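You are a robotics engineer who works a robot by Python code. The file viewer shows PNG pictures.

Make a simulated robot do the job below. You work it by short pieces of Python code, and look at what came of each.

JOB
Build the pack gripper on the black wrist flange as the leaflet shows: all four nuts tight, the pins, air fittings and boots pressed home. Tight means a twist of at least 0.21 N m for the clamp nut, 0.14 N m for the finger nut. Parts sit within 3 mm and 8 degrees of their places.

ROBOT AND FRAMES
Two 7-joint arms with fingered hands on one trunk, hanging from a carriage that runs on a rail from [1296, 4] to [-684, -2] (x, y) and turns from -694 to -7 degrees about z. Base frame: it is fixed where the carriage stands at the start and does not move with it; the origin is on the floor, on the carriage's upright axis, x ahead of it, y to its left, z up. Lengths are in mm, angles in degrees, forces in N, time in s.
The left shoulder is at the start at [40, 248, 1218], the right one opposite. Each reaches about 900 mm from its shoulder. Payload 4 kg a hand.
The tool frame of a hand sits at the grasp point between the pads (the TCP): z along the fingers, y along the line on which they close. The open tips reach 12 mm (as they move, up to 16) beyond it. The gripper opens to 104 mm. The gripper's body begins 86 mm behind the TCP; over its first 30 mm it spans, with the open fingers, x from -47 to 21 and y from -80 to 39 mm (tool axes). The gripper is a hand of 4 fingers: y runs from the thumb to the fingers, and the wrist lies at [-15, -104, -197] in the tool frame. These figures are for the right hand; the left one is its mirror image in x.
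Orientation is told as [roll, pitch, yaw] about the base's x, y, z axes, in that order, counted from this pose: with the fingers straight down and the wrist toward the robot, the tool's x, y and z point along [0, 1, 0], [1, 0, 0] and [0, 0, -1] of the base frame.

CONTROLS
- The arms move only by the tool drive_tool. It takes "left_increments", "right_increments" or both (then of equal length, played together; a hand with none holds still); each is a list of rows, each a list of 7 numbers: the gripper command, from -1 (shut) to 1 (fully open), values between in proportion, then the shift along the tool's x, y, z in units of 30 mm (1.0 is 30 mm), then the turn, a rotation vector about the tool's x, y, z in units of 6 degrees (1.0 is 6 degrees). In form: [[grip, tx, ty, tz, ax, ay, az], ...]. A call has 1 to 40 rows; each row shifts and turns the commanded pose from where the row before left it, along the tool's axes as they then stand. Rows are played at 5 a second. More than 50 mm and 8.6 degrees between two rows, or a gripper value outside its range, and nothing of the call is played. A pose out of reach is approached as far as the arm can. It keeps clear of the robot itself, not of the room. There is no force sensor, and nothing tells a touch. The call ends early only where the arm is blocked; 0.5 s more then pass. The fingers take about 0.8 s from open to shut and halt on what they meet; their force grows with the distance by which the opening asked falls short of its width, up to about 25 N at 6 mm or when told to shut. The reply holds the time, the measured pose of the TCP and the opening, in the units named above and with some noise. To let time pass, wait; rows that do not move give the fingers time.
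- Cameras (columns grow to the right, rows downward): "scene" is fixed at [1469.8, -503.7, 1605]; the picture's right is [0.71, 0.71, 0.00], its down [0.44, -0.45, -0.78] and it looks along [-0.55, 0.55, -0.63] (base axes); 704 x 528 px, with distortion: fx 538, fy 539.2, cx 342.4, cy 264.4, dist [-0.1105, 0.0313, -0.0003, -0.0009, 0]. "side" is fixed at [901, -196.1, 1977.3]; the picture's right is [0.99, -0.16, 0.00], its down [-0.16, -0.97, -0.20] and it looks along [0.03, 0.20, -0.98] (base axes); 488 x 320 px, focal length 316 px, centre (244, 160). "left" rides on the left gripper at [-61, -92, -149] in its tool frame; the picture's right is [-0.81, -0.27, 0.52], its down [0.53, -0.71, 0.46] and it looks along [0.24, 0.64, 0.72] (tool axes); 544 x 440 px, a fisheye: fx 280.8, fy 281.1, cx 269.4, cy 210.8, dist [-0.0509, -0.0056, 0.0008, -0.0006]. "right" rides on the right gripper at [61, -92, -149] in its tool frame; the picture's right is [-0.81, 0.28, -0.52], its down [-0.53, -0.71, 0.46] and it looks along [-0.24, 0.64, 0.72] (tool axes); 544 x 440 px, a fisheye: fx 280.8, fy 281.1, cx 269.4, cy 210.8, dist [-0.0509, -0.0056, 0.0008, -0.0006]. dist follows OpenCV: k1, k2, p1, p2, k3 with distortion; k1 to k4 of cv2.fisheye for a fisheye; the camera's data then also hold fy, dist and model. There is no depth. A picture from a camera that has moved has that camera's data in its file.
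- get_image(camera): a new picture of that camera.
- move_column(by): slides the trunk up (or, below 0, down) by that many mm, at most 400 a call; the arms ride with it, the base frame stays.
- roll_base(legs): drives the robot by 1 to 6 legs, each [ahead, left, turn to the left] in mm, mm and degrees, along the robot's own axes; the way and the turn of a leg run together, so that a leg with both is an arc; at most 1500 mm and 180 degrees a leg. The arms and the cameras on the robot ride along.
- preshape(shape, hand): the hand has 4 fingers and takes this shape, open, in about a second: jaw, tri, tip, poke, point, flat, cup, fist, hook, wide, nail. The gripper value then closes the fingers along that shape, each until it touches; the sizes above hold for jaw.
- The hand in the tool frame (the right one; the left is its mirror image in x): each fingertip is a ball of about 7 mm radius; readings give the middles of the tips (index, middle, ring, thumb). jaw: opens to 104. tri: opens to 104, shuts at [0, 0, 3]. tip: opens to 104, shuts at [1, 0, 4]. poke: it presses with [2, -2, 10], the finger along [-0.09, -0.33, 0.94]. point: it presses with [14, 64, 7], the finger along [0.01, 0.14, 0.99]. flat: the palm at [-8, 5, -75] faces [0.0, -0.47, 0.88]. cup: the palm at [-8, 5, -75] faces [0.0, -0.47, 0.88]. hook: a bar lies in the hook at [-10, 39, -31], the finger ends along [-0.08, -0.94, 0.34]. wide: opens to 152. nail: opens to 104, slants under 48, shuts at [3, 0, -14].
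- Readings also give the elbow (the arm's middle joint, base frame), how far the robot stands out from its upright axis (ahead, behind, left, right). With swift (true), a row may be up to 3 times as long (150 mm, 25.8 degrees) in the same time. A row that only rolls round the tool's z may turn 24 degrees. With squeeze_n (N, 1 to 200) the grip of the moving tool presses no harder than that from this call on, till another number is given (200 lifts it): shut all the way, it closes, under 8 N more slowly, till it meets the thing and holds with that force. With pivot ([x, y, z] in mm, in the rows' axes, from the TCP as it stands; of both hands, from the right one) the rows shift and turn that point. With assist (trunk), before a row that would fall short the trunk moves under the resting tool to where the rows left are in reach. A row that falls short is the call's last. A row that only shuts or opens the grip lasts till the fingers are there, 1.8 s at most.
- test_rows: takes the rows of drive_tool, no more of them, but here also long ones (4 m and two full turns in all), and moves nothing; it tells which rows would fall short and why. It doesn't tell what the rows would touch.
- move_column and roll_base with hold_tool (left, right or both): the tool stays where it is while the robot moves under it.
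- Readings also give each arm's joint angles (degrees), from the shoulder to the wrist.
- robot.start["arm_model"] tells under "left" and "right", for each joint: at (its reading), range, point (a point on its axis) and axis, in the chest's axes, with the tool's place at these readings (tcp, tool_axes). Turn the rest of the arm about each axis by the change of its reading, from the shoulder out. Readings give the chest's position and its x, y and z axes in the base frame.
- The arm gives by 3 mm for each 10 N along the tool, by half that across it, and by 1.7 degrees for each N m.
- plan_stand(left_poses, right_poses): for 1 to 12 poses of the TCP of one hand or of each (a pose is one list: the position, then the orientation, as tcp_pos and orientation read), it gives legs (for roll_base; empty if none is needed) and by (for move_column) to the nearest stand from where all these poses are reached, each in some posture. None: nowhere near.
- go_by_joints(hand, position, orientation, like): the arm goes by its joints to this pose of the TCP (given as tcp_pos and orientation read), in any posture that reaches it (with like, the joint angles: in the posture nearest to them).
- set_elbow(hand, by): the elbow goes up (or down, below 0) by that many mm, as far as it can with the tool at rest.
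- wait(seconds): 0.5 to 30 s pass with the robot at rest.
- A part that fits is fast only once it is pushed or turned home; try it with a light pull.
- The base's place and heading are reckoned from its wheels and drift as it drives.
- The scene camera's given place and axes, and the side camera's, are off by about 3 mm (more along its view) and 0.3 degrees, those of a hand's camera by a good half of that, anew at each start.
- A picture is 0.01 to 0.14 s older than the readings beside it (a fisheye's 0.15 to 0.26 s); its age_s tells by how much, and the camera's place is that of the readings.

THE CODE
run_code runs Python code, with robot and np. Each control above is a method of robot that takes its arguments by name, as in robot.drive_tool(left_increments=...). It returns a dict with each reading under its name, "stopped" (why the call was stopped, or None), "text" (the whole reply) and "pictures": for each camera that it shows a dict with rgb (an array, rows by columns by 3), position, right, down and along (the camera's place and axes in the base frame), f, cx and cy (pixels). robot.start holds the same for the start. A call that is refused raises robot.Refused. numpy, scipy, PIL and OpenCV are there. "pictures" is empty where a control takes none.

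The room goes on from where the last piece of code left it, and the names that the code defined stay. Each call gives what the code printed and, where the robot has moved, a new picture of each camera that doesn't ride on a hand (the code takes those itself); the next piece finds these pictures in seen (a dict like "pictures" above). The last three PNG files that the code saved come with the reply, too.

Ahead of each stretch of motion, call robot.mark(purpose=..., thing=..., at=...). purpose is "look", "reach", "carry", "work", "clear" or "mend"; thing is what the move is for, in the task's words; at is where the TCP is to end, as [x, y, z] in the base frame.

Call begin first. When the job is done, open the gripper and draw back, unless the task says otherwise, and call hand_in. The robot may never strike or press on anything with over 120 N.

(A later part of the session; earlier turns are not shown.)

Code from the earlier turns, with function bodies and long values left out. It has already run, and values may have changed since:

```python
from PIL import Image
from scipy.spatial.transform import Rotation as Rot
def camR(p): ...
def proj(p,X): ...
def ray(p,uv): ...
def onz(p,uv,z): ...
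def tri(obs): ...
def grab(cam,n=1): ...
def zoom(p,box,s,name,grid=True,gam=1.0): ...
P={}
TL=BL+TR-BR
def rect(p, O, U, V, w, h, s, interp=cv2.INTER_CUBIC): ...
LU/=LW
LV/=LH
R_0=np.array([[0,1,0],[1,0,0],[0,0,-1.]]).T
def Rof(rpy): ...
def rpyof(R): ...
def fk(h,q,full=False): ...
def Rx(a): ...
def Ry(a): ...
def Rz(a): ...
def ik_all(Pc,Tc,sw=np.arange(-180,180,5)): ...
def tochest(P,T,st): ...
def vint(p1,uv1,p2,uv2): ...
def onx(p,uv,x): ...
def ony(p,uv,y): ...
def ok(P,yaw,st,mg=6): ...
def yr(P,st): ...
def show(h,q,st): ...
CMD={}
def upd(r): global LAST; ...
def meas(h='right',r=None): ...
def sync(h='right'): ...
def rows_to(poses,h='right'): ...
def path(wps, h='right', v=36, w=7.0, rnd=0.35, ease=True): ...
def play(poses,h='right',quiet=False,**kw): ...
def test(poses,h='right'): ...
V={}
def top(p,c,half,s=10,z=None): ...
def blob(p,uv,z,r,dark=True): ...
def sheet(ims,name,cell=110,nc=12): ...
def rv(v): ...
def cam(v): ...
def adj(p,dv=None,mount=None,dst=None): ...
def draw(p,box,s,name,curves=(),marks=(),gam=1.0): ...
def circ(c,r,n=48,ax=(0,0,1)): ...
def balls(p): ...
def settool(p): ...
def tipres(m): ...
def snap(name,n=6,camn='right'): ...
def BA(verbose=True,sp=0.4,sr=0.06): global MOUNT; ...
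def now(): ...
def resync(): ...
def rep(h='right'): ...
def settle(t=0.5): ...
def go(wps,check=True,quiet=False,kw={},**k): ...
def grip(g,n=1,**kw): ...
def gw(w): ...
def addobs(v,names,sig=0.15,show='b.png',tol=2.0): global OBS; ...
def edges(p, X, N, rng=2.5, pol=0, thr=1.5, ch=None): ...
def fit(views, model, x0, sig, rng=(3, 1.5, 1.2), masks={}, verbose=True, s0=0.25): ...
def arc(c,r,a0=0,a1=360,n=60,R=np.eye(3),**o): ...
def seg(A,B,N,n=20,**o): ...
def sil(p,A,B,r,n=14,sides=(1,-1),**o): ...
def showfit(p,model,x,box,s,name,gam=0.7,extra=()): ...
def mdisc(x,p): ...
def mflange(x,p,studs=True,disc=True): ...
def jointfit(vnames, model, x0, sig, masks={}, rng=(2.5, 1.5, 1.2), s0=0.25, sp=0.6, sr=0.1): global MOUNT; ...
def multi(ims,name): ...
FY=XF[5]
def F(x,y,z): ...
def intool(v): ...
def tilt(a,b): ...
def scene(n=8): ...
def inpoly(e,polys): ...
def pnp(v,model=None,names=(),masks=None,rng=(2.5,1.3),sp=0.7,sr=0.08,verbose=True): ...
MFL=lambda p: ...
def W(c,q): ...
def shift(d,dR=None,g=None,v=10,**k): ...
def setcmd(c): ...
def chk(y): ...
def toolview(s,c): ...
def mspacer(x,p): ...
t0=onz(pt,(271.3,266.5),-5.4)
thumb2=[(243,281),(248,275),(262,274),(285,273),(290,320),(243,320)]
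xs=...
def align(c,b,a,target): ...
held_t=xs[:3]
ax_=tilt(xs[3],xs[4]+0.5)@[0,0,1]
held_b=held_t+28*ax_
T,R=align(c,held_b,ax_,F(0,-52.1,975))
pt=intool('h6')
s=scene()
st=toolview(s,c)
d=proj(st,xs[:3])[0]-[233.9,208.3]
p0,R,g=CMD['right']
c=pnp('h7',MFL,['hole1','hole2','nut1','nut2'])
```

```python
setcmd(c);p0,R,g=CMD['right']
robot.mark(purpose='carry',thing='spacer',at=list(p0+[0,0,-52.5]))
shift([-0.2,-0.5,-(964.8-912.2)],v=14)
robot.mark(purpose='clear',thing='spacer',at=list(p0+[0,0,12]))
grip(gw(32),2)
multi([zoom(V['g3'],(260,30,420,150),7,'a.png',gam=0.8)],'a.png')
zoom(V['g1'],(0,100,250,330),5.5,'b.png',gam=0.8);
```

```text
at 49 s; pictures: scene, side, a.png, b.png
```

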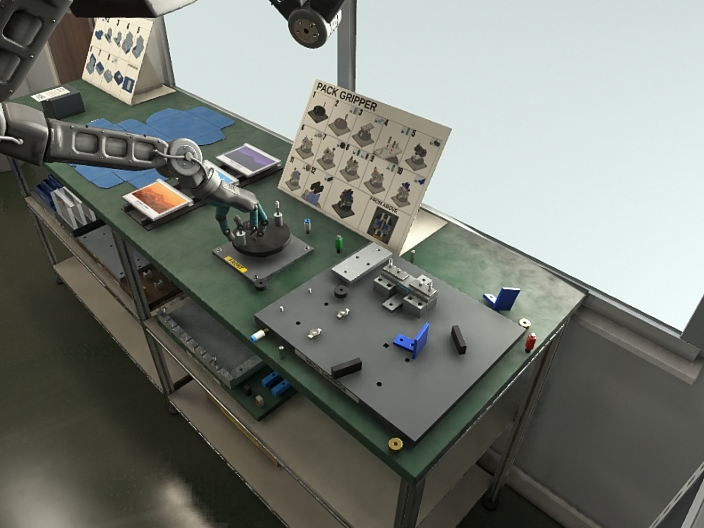

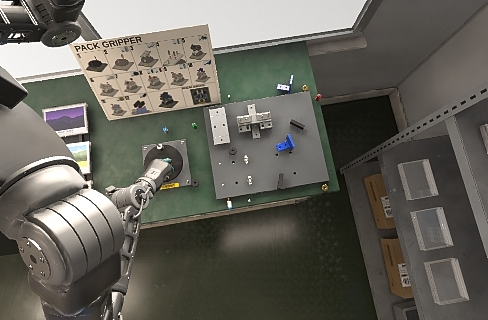

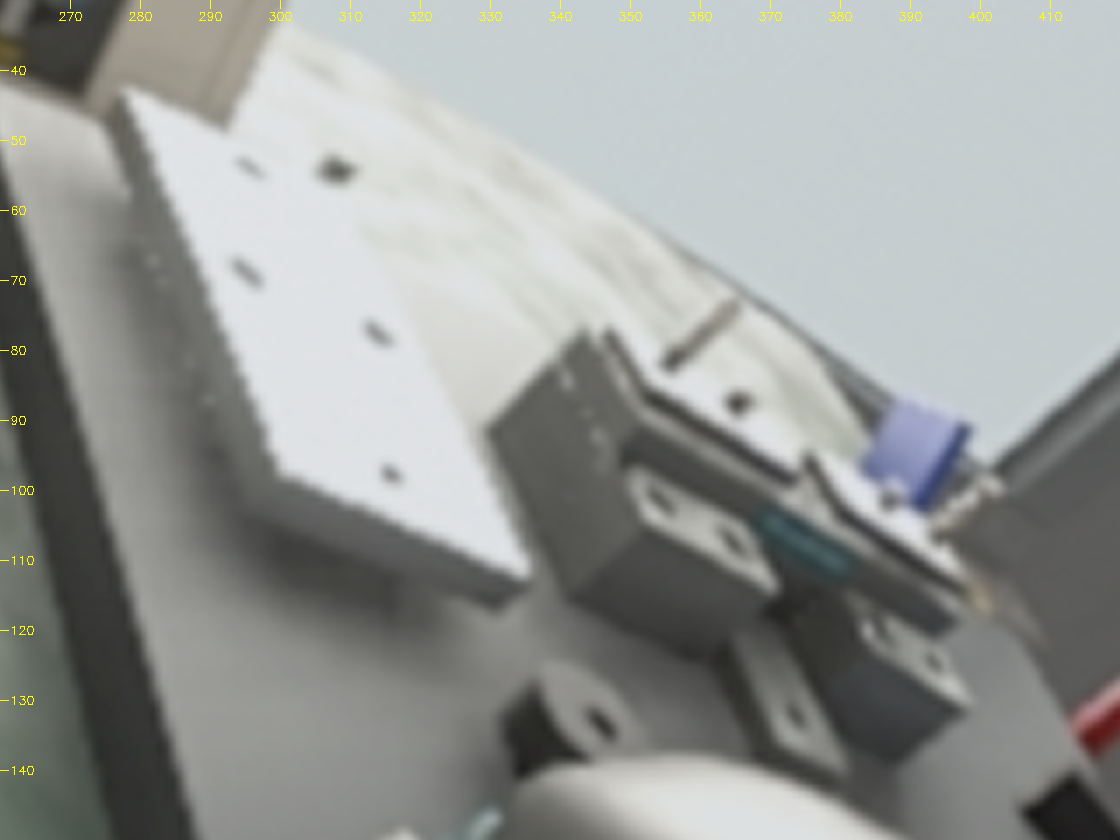

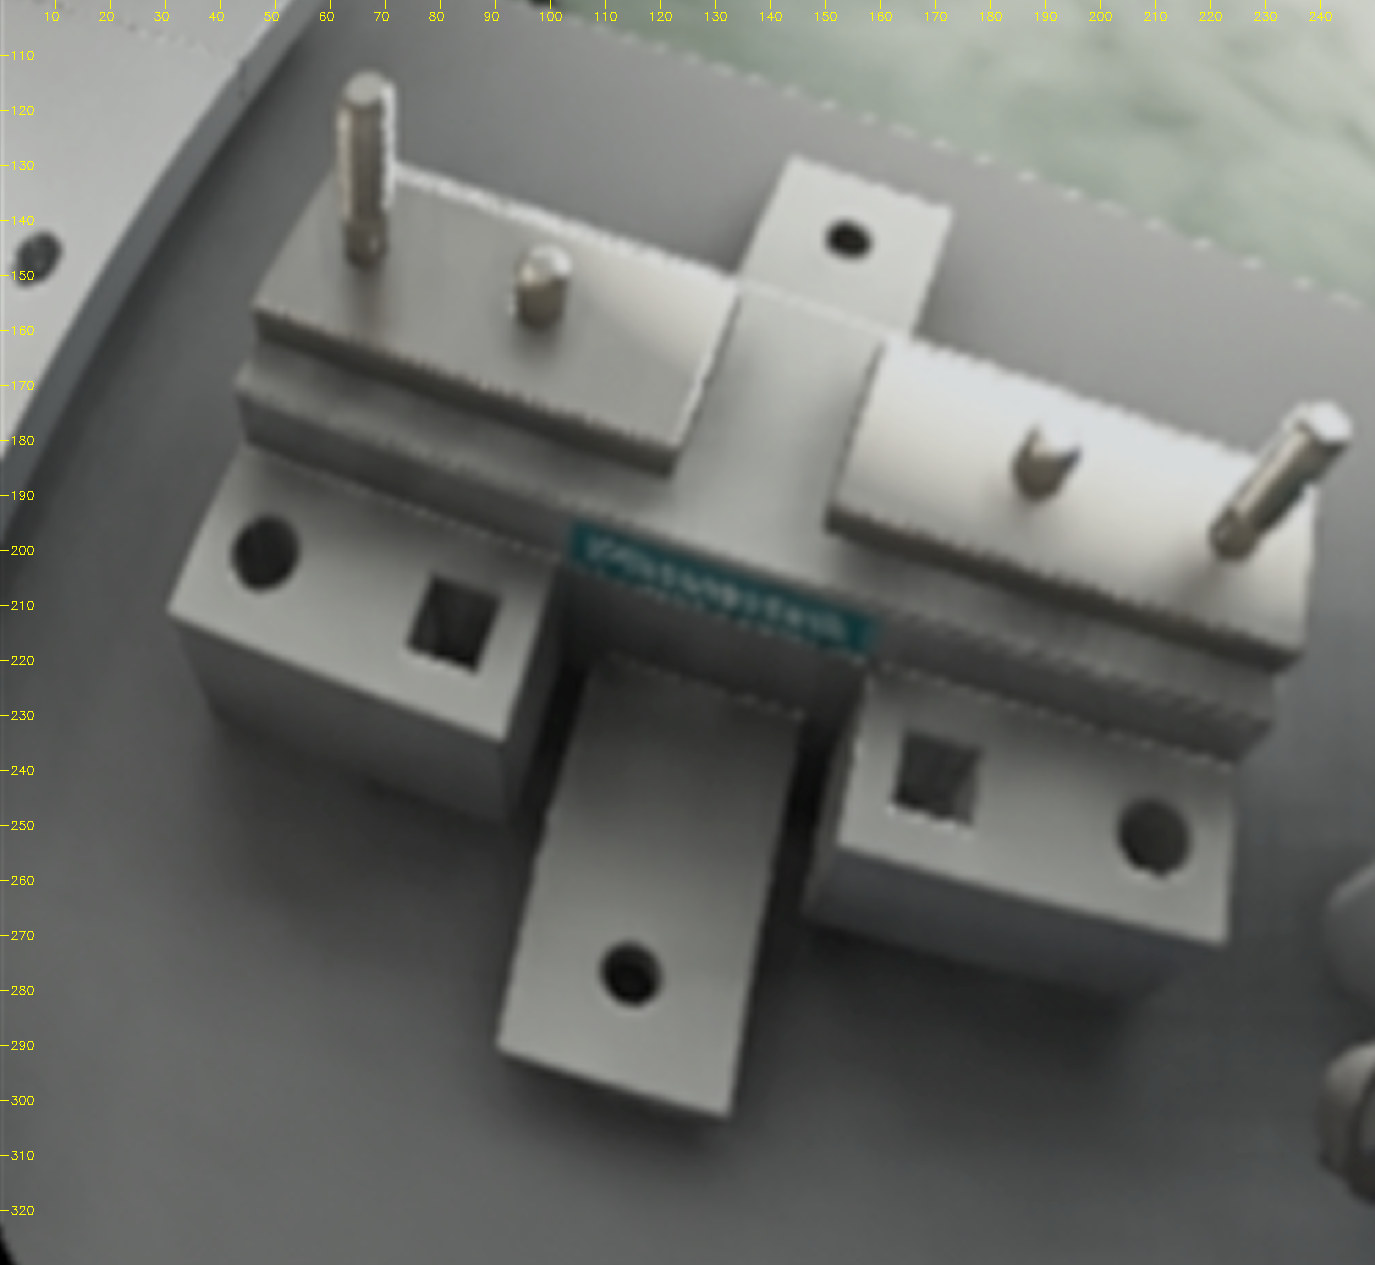

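```python
g1,g3,r4,sS=cam('g1'),cam('g3'),cam('R4'),cam('S')
BC=(P['body_tabF']+P['body_tabB'])/2;BC[2]=878.2;d=P['body_tabB']-P['body_tabF'];BY=np.degrees(np.arctan2(-d[0],d[1]));print(BC,BY,np.linalg.norm(d))
def B(X): return Rz(BY).T@(X-BC)
for k in('body_h1','body_h2','body_h3','body_h4','body_tabF'):print(k,B(P[k]))
for k,obs in {'jawL_FL':[(g1,(46.5,155.7)),(g3,(352.7,84.3)),(sS,(382,267.8))],'jawL_FR':[(g1,(123,182)),(g3,(374,98.5)),(sS,(402.5,279.7))],'jawR_FR':[(g1,(237,217.5)),(sS,(429.5,295.7))],
 'studL_top':[(g1,(66.7,116.5)),(g3,(365.7,73.3)),(sS,(390.3,258.3))],'studL_base':[(g1,(66.3,144.5)),(g3,(355.5,81.8))],'studR_top':[(g1,(241,177)),(g3,(402,99)),(sS,(429.8,282))],
 'pinL_base':[(g1,(98,155.8)),(g3,(365,87.8))],'body_FL':[(g1,(42.8,169.5)),(g3,(350.7,89.7))],'blockL_FL':[(g1,(30.5,210.5)),(g3,(350.7,103.5)),(sS,(372.8,280))],'blockL_FR':[(g1,(91.5,234.5)),(g3,(371,114))],'tabF_FL':[(g1,(90.3,290.3)),(sS,(381.5,304.3))]}.items():
    X,e=tri(obs);print(k,B(X),e)
for k,uv,z in(('jawL_BR',(134.3,152),920),('pinL_top',(99,148),927),('pinR_base',(189,186.5),920),('studR_base',(223.5,197.5),920),('blockR_FL',(152,253.5),903.8),('blockR_FR',(222.7,271.5),903.8),('blockR_BR',(224.3,239),903.8),('tabB_BL',(144.3,128),886.3),('tabB_BR',(173.3,138),886.3)): print(k,B(onz(g1,uv,z)))
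PC=(P['plate_h1']+P['plate_h2'])/2;d=P['plate_h2']-P['plate_h1'];PY=np.degrees(np.arctan2(-d[0],d[1]));print(PC,PY,np.linalg.norm(d),P['plate_h3']-PC,P['plate_h4']-PC)
for uv in((332,269.2),(350.3,281),(392.2,253.2),(373,242)): print(onz(sS,uv,PC[2])-PC)
print(ony(g3,(331,116.5),PC[1]-64)-PC,ony(g3,(336,112),PC[1]-64)-PC)
```

```text
[995.89 162.37 878.2 ] 0.1772485967954386 103.96729878835917
body_h1 [-51.24 -27.38  25.32]
body_h2 [-27.1  -27.22  25.32]
body_h3 [ 26.77 -27.13  25.29]
body_h4 [ 51.16 -27.2   25.33]
body_tabF [ -0.   -51.98   8.13]
jawL_FL [-60.23 -10.36  41.05] [array([-1.1, -0.1]), array([-0. ,  0.6]), array([ 0.4, -0.2])]
jawL_FR [-8.39 -9.   39.47] [array([0.3, 0.2]), array([-0.1,  0.1]), array([-0. , -0.1])]
jawR_FR [59.83 -9.73 41.07] [array([-0.6,  1. ]), array([ 0.3, -0.2])]
studL_top [-49.66  -0.29  64.92] [array([0. , 0.5]), array([-0. , -0.2]), array([0. , 0.1])]
studL_base [-50.39   0.19  43.24] [array([-0.1, -1. ]), array([0. , 0.4])]
studR_top [49.83  0.39 64.22] [array([-0.8,  0.5]), array([0. , 0.6]), array([ 0.3, -0.6])]
pinL_base [-28.32   0.18  43.01] [array([-0.1, -1.1]), array([0. , 0.4])]
body_FL [-60.49 -15.06  34.4 ] [array([-0. , -0.4]), array([-0. ,  0.2])]
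blockL_FL [-61.49 -36.38  23.83] [array([-0.4, -0.7]), array([-0. ,  0.8]), array([ 0.2, -0.3])]
blockL_FR [-18.32 -37.18  25.87] [array([-0.3, -1.3]), array([0.1, 0.5])]
tabF_FL [-13.31 -63.58   5.76] [array([-0.1,  0. ]), array([0.1, 0. ])]
jawL_BR [-8.65 11.11 41.8 ]
pinL_top [-28.05   0.3   48.8 ]
pinR_base [28.48  0.56 41.8 ]
studR_base [50.12  1.02 41.8 ]
blockR_FL [ 18.06 -37.72  25.6 ]
blockR_FR [ 60.45 -37.53  25.6 ]
blockR_BR [ 59.61 -16.59  25.6 ]
tabB_BL [-12.58  64.25   8.1 ]
tabB_BR [12.86 64.57  8.1 ]
[870.91 161.87 896.05] -0.15190259637024695 104.367661075291 [-16.38  -0.     0.01] [16.06  0.28 -0.02]
[-24.   -66.36   0.  ]
[ 29.22 -66.41   0.  ]
[29.2  63.95  0.  ]
[-27.61  64.58   0.  ]
[ 27.11 -64.    -8.89] [ 27.61 -64.     0.3 ]
at 49 s; pictures: none, as the robot has not moved
```

```python
p0,R,g=CMD['right'];R1_=Rof([0,0,PY])
robot.mark(purpose='reach',thing='adapter plate',at=[870.9,161.9,894])
go([(p0+[0,0,66],R,gw(34)),([730,45,1005],Rof([0,0,42]),gw(45)),([862,155,985],Rof([0,0,3]),gw(62)),([870.9,161.9,955],R1_,gw(64))],v=36,quiet=True);settle();rep()
snap('p1');c=pnp('p1',None,['plate_h1','plate_h2','plate_h3','plate_h4','body_tabB','body_tabF','body_h1','fing2_h1'])
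zoom(c,(0,0,544,440),2,'b.png',gam=0.8)
s=scene();u=proj(s,c['tcp'])[0].astype(int)
def grid(c,x,ys,zs): return [np.array([W(c,[x,y,z]) for z in np.arange(zs[0],zs[1],2.5)]) for y in ys]
draw(s,(u[0]-50,u[1]-70,u[0]+50,u[1]+30),10,'a.png',grid(c,-9,[39,55,65,75],(-70,6))+[(g,(0,255,0)) for g in grid(c,9,[39,65],(-70,6))],gam=0.7);
```

```text
t 52.2 tcp [870.51 161.23 956.04] rpy [ 0.25  0.18 -0.21] err [-0.39 -0.67  1.04] [ 0.26  0.18 -0.05] w 62.0 q [-3.1, 9.3, -41.6, 93.2, -32.0, -79.2, 84.7] Lelb [518.6, 365.8, 1287.3] chest z 1540.5
  tips [[9.9, 38.6, 3.5], [-9.2, 38.7, 4.7], [-24.8, -7.0, -54.0], [0.1, -38.7, 3.1]]
p1 dv [ 1.1  -0.99  0.24 -0.01  0.02 -0.04] edges 0  pts {'plate_h2': (0.3, -0.7), 'plate_h3': (-0.0, 0.2), 'body_tabB': (-0.2, 0.0), 'fing2_h1': (0.1, 0.1)} tcp [871.61 160.24 956.28] rpy [ 0.25  0.21 -0.24]
at 52 s; pictures: scene, side, b.png, a.png
```

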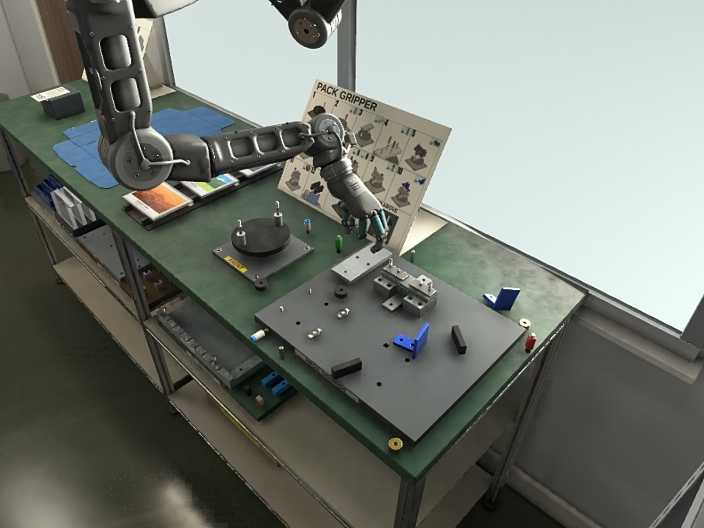

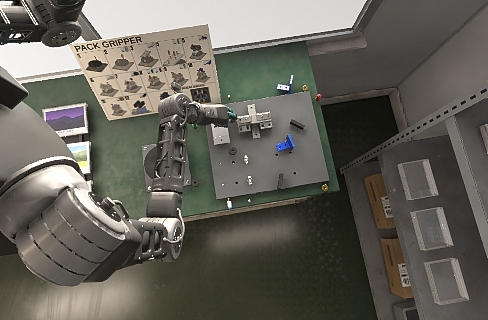

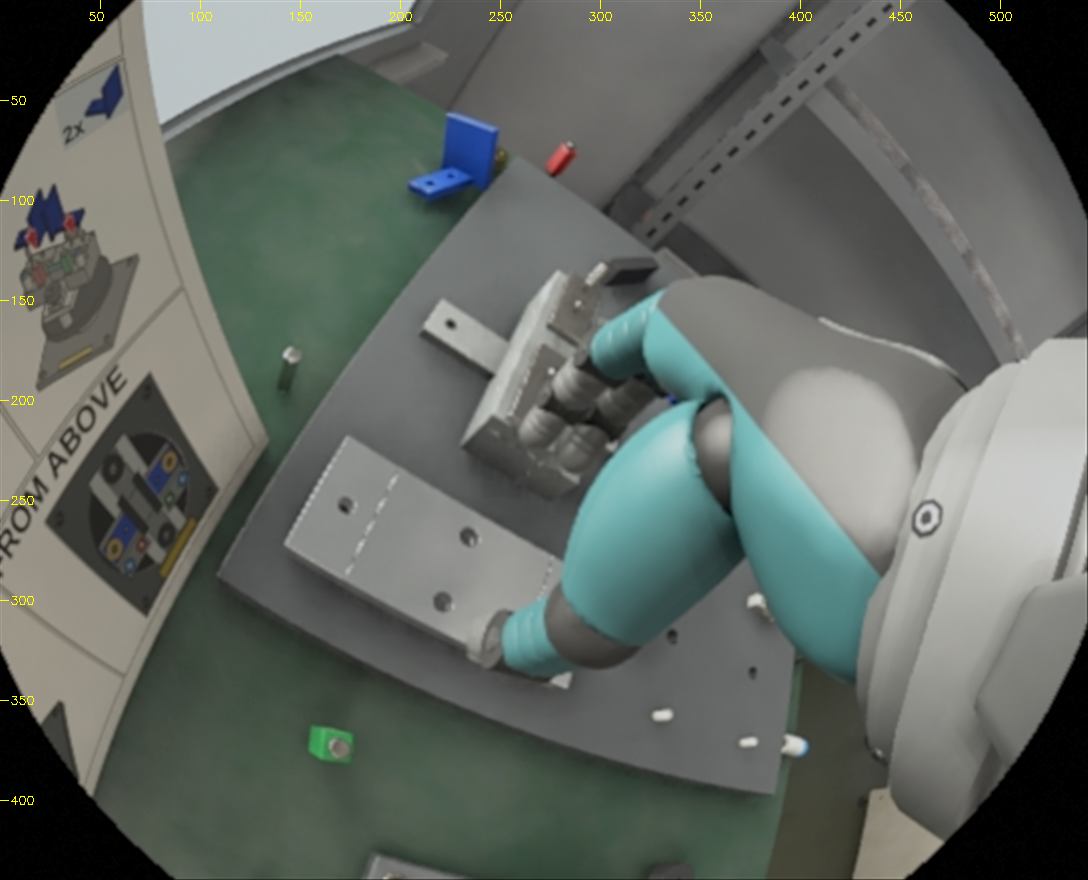

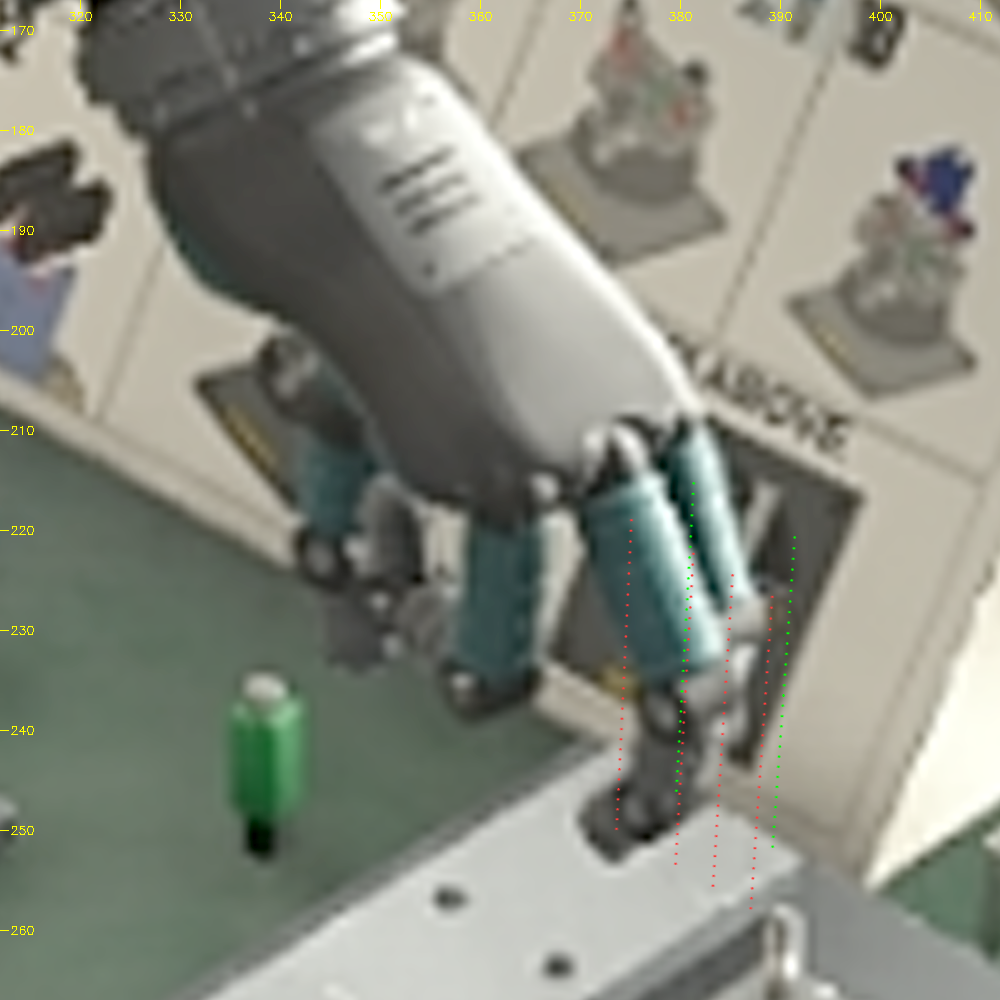

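```python
Image.fromarray(rect(c,TL+LU*315+LV*205+[3,-2,2],LU,LV,95,90,11)).save('b.png')
setcmd(c);R=Rof([0,0,PY]);T=np.array([869.0,161.7,895.0])
go([(T+[0,0,40],R,gw(62)),(T,R,gw(62))],v=15,quiet=True);settle();rep()
snap('p2');c=pnp('p2',None,['plate_h2','plate_h3','plate_h4','body_tabB','fing2_h1'])
draw(c,(100,140,340,380),4.5,'a.png',balls(c),gam=0.8);
```

```text
t 54.1 tcp [868.83 163.43 894.8 ] rpy [ 0.23  0.1  -0.1 ] err [-0.17  1.73 -0.2 ] [0.23 0.1  0.05] w 61.2 q [-0.1, 8.0, -44.3, 79.9, -32.7, -71.7, 92.2] Lelb [519.9, 364.2, 1285.3] chest z 1540.9
  tips [[9.0, 37.3, 4.6], [-9.7, 38.2, 5.0], [-24.8, -7.0, -54.0], [0.1, -38.7, 3.1]]
p2 dv [ 1.35 -1.59 -0.46 -0.02  0.07 -0.1 ] edges 0  pts {'plate_h2': (0.1, -0.2), 'body_tabB': (-0.0, 0.2), 'fing2_h1': (0.1, 0.1)} tcp [870.19 161.84 894.34] rpy [ 0.21  0.17 -0.2 ]
at 54 s; pictures: scene, side, b.png, a.png
```

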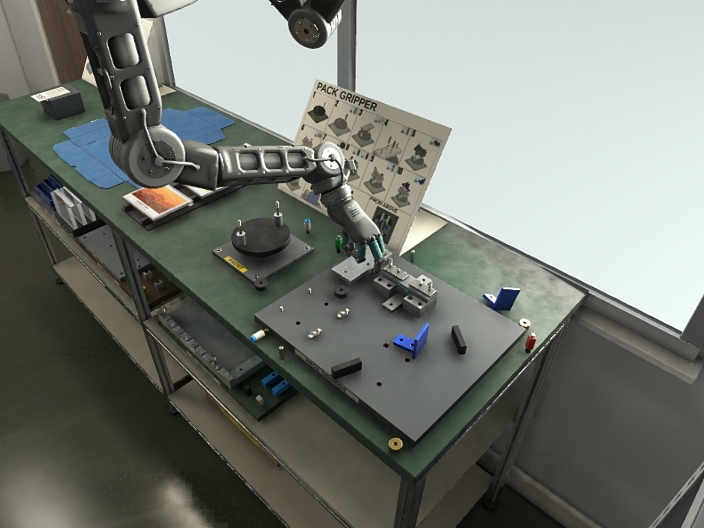

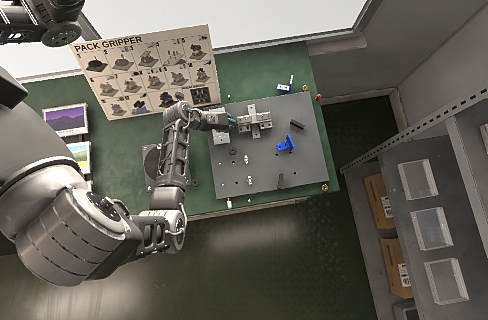

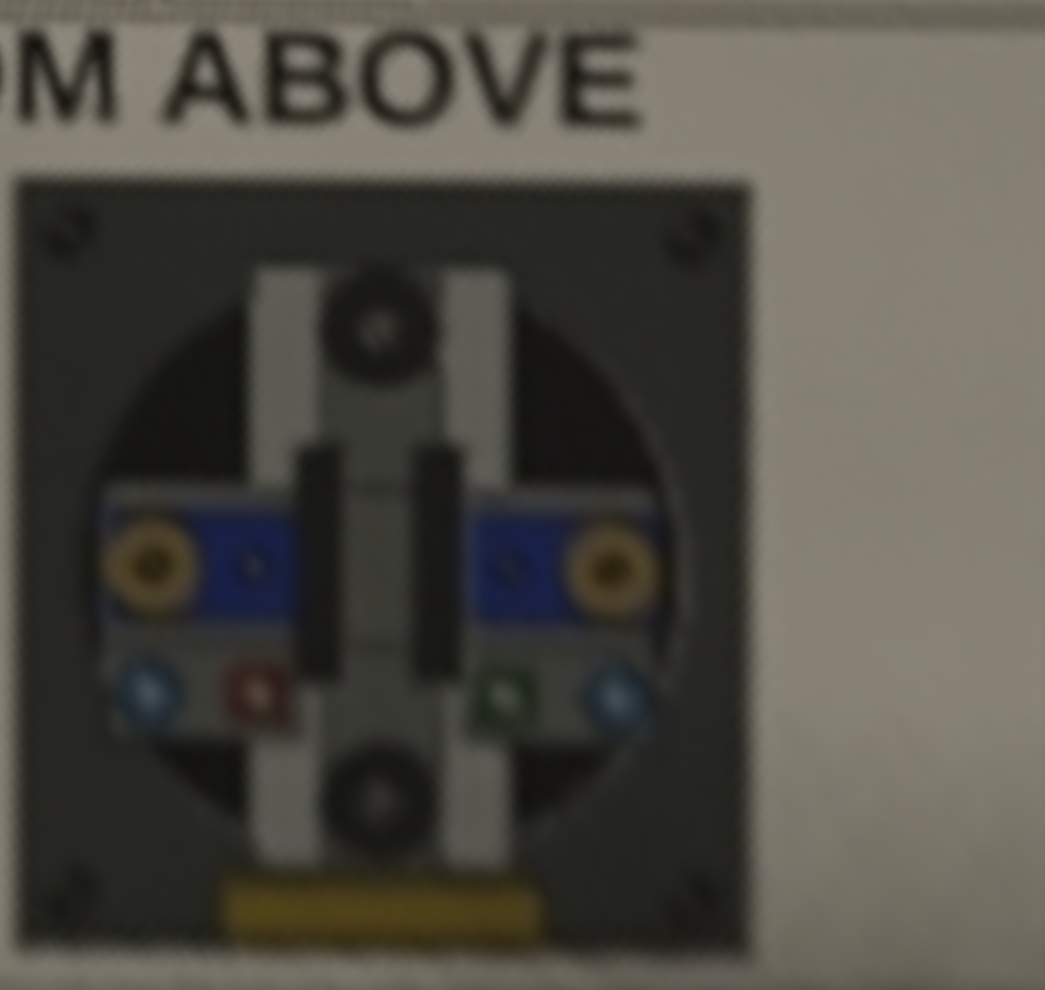

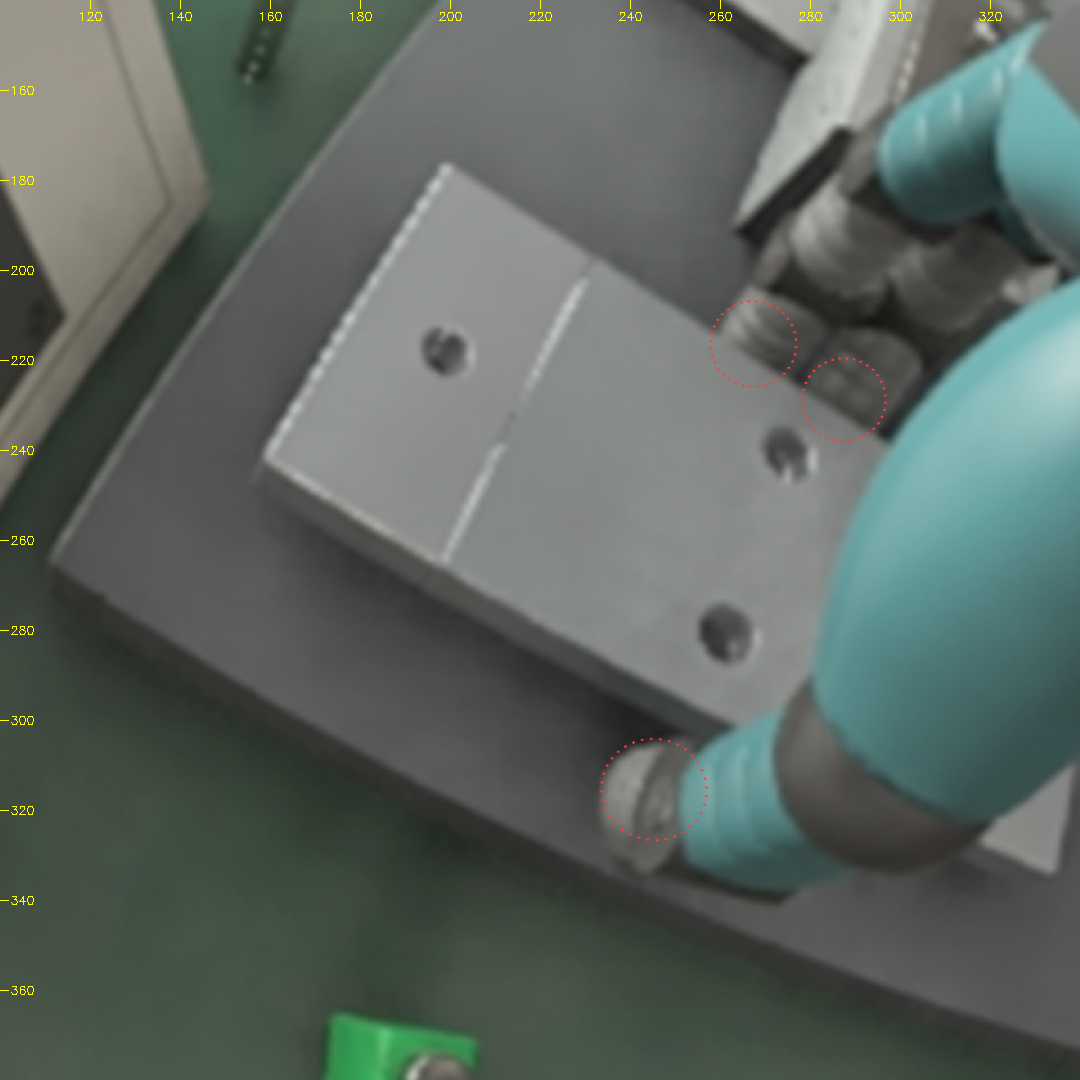

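```python
def poseM(x): return np.array(x[:3],float),rv(x[3:6])
PHX,PHY=28.0,65.0
def mplate(x,p,Rb=np.eye(3),dims=None):
    t,M=poseM(x);M=M@Rb;hx,hy=dims if dims is not None else (PHX,PHY);L=lambda a:t+M@np.array(a,float);out=[]
    for a,b,N in(((-1,-1),(1,-1),(0,-1,0)),((1,-1),(1,1),(1,0,0)),((1,1),(-1,1),(0,1,0)),((-1,1),(-1,-1),(-1,0,0))):
        A=L([a[0]*hx,a[1]*hy,0]);B_=L([b[0]*hx,b[1]*hy,0]);out.append(seg(A+0.04*(B_-A),B_+0.04*(A-B_),M@N,40 if N[0] else 20,pol=-1,thr=3))
    for cx_,cy_,r_ in((0,52,3.2),(0,-52,3.2),(16,0,3.9),(-16,0,3.9)): out.append(arc(L([cx_,cy_,0]),r_,0,360,16,M,pol=1,thr=3))
    return out
hm_open=[(256,205),(275,190),(330,135),(544,160),(544,440),(430,440),(425,350),(370,280),(322,322),(290,342),(232,336),(232,302),(272,294),(279,280),(283,260),(295,240)]
xp=fit([c,cam('S'),cam('p1'),cam('R4')],lambda x,p:mplate(x[:6],p,dims=x[6:8]),[*PC,0,0,PY,28,65],[2,2,1,.1,.1,1,1,1],masks={0:[hm_open],2:[hm_open]},rng=(2.5,1.3))
PHX,PHY=xp[6:8]
setcmd(c);shift([0,0,0.8],g=gw(62));r=grip(-1,1,squeeze_n=20);print(r['right_fingertips'],r['right_grip_width'])
robot.mark(purpose='carry',thing='adapter plate',at=[660.6,55.9,985])
shift([-2,0,18],v=7);settle();rep()
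snap('p3');c=pnp('p3',None,['body_tabB','fing2_h1'])
x0=[*(c['R'].T@(xp[:3]+[-2,0,18]-c['tcp'])),0,0,0];Rb=R_0.T
pt=intool('p3');s=scene();st=toolview(s,c)
showfit(pt,lambda x,p:mplate(x,p,Rb),x0,(130,150,350,350),4.5,'a.png',0.8);showfit(st,lambda x,p:mplate(x,p,Rb),x0,(315,215,405,290),10,'b.png',0.8);
```

```text
fit [871.01 161.77 896.36  -0.08  -0.01   0.15  28.11  66.29] sd [0.05 0.06 0.07 0.07 0.09 0.07 0.05 0.07] n [7, 21, 20, 24, 16, 0, 15, 16, 20, 40, 20, 40, 16, 16, 16, 16, 0, 34, 20, 27, 16, 0, 14, 16, 4, 40, 20, 13, 16, 0, 16, 7] med|r| [0.33, 0.26, 0.1, 0.3, 0.27, None, 0.21, 0.44, 0.15, 0.08, 0.17, 0.06, 0.14, 0.1, 0.28, 0.07, None, 0.09, 0.07, 0.42, 0.25, None, 0.24, 0.19, 0.31, 0.03, 0.13, 0.12, 0.13, None, 0.18, 0.18]
[[9.6, 33.1, 4.5], [-9.1, 33.6, 3.4], [-24.4, -6.8, -62.4], [0.4, -31.8, 3.6]] 47.7
t 57.6 tcp [865.96 161.87 912.6 ] rpy [ 0.18  0.13 -0.19] err [-2.22  0.03 -0.54] [-0.03 -0.04  0.01] w 47.5 q [-1.0, 8.5, -44.0, 84.1, -32.4, -74.3, 90.3] Lelb [519.9, 364.2, 1285.3] chest z 1540.8
  tips [[9.6, 33.1, 4.5], [-9.1, 33.6, 3.4], [-24.7, -5.3, -66.1], [0.4, -31.8, 3.6]]
p3 dv [ 0.51  0.23  0.17 -0.01  0.01 -0.02] edges 0  pts {'body_tabB': (-0.0, -0.1), 'fing2_h1': (0.0, 0.1)} tcp [866.47 162.1  912.77] rpy [ 0.17  0.14 -0.21]
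at 58 s; pictures: scene, side, a.png, b.png
```

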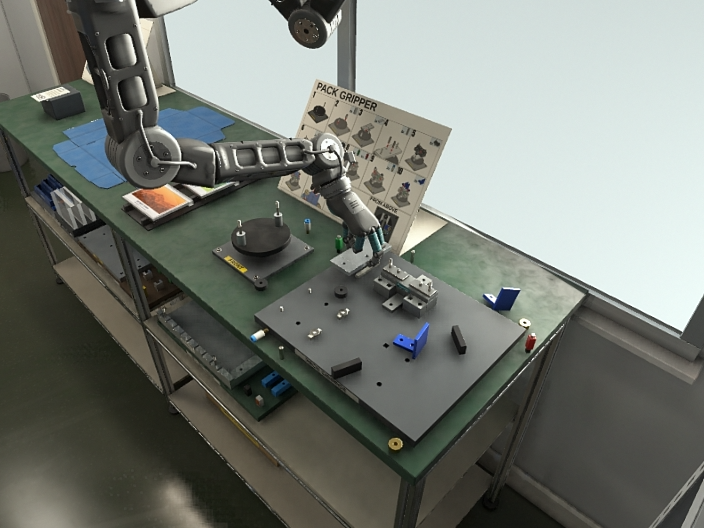

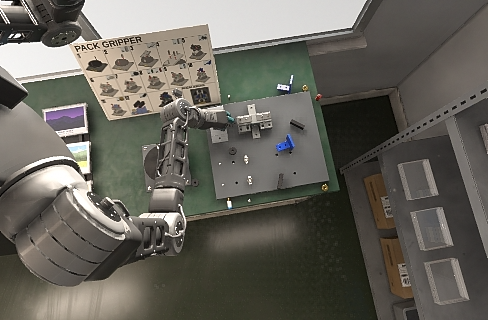

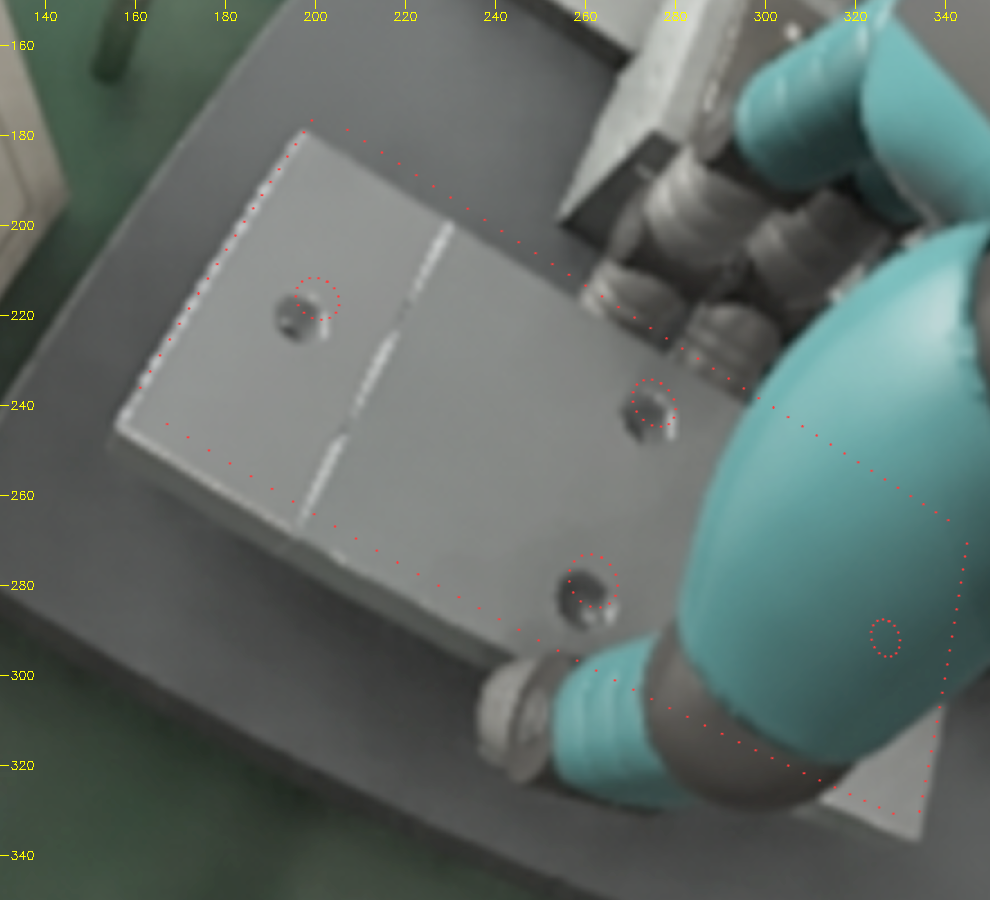

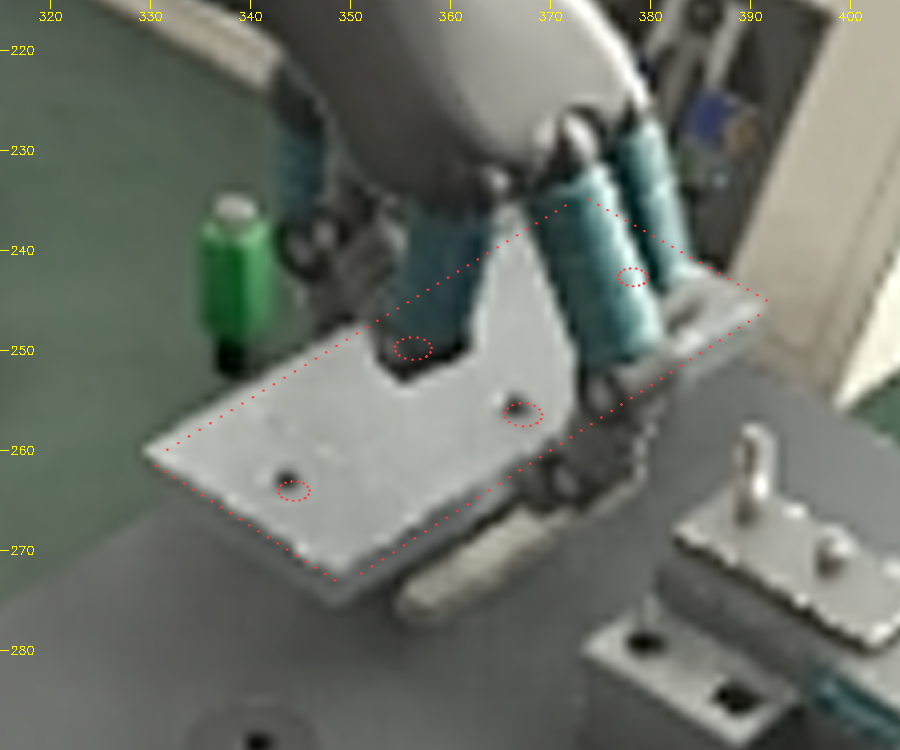

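```python
R=Rof([0,0,FY]);p0=CMD['right'][0]
go([(p0+[-4,-2,45],R,-1),([800,125,1005],R,-1),(F(15,8,1002),R,-1),(F(-1,0,994),R,-1)],v=30,quiet=True);settle();rep()
snap('p4');zoom(V['p4'],(0,0,544,440),2.5,'a.png',gam=0.8)
s4=scene();zoom(s4,(200,150,330,290),7,'b.png',gam=0.8);
```

```text
t 60.7 tcp [657.08  57.12 993.23] rpy [-0.11 -0.13  0.31] err [-2.52  1.19 -0.77] [-0.11 -0.13  0.26] w 47.3 q [-24.5, 17.3, -61.6, 112.3, -50.2, -92.9, 100.5] Lelb [518.4, 364.5, 1284.7] chest z 1540.9
  tips [[9.6, 33.1, 4.5], [-9.1, 33.6, 3.4], [-24.7, -5.3, -66.1], [-1.0, -32.4, 3.4]]
at 61 s; pictures: scene, side, a.png, b.png
```

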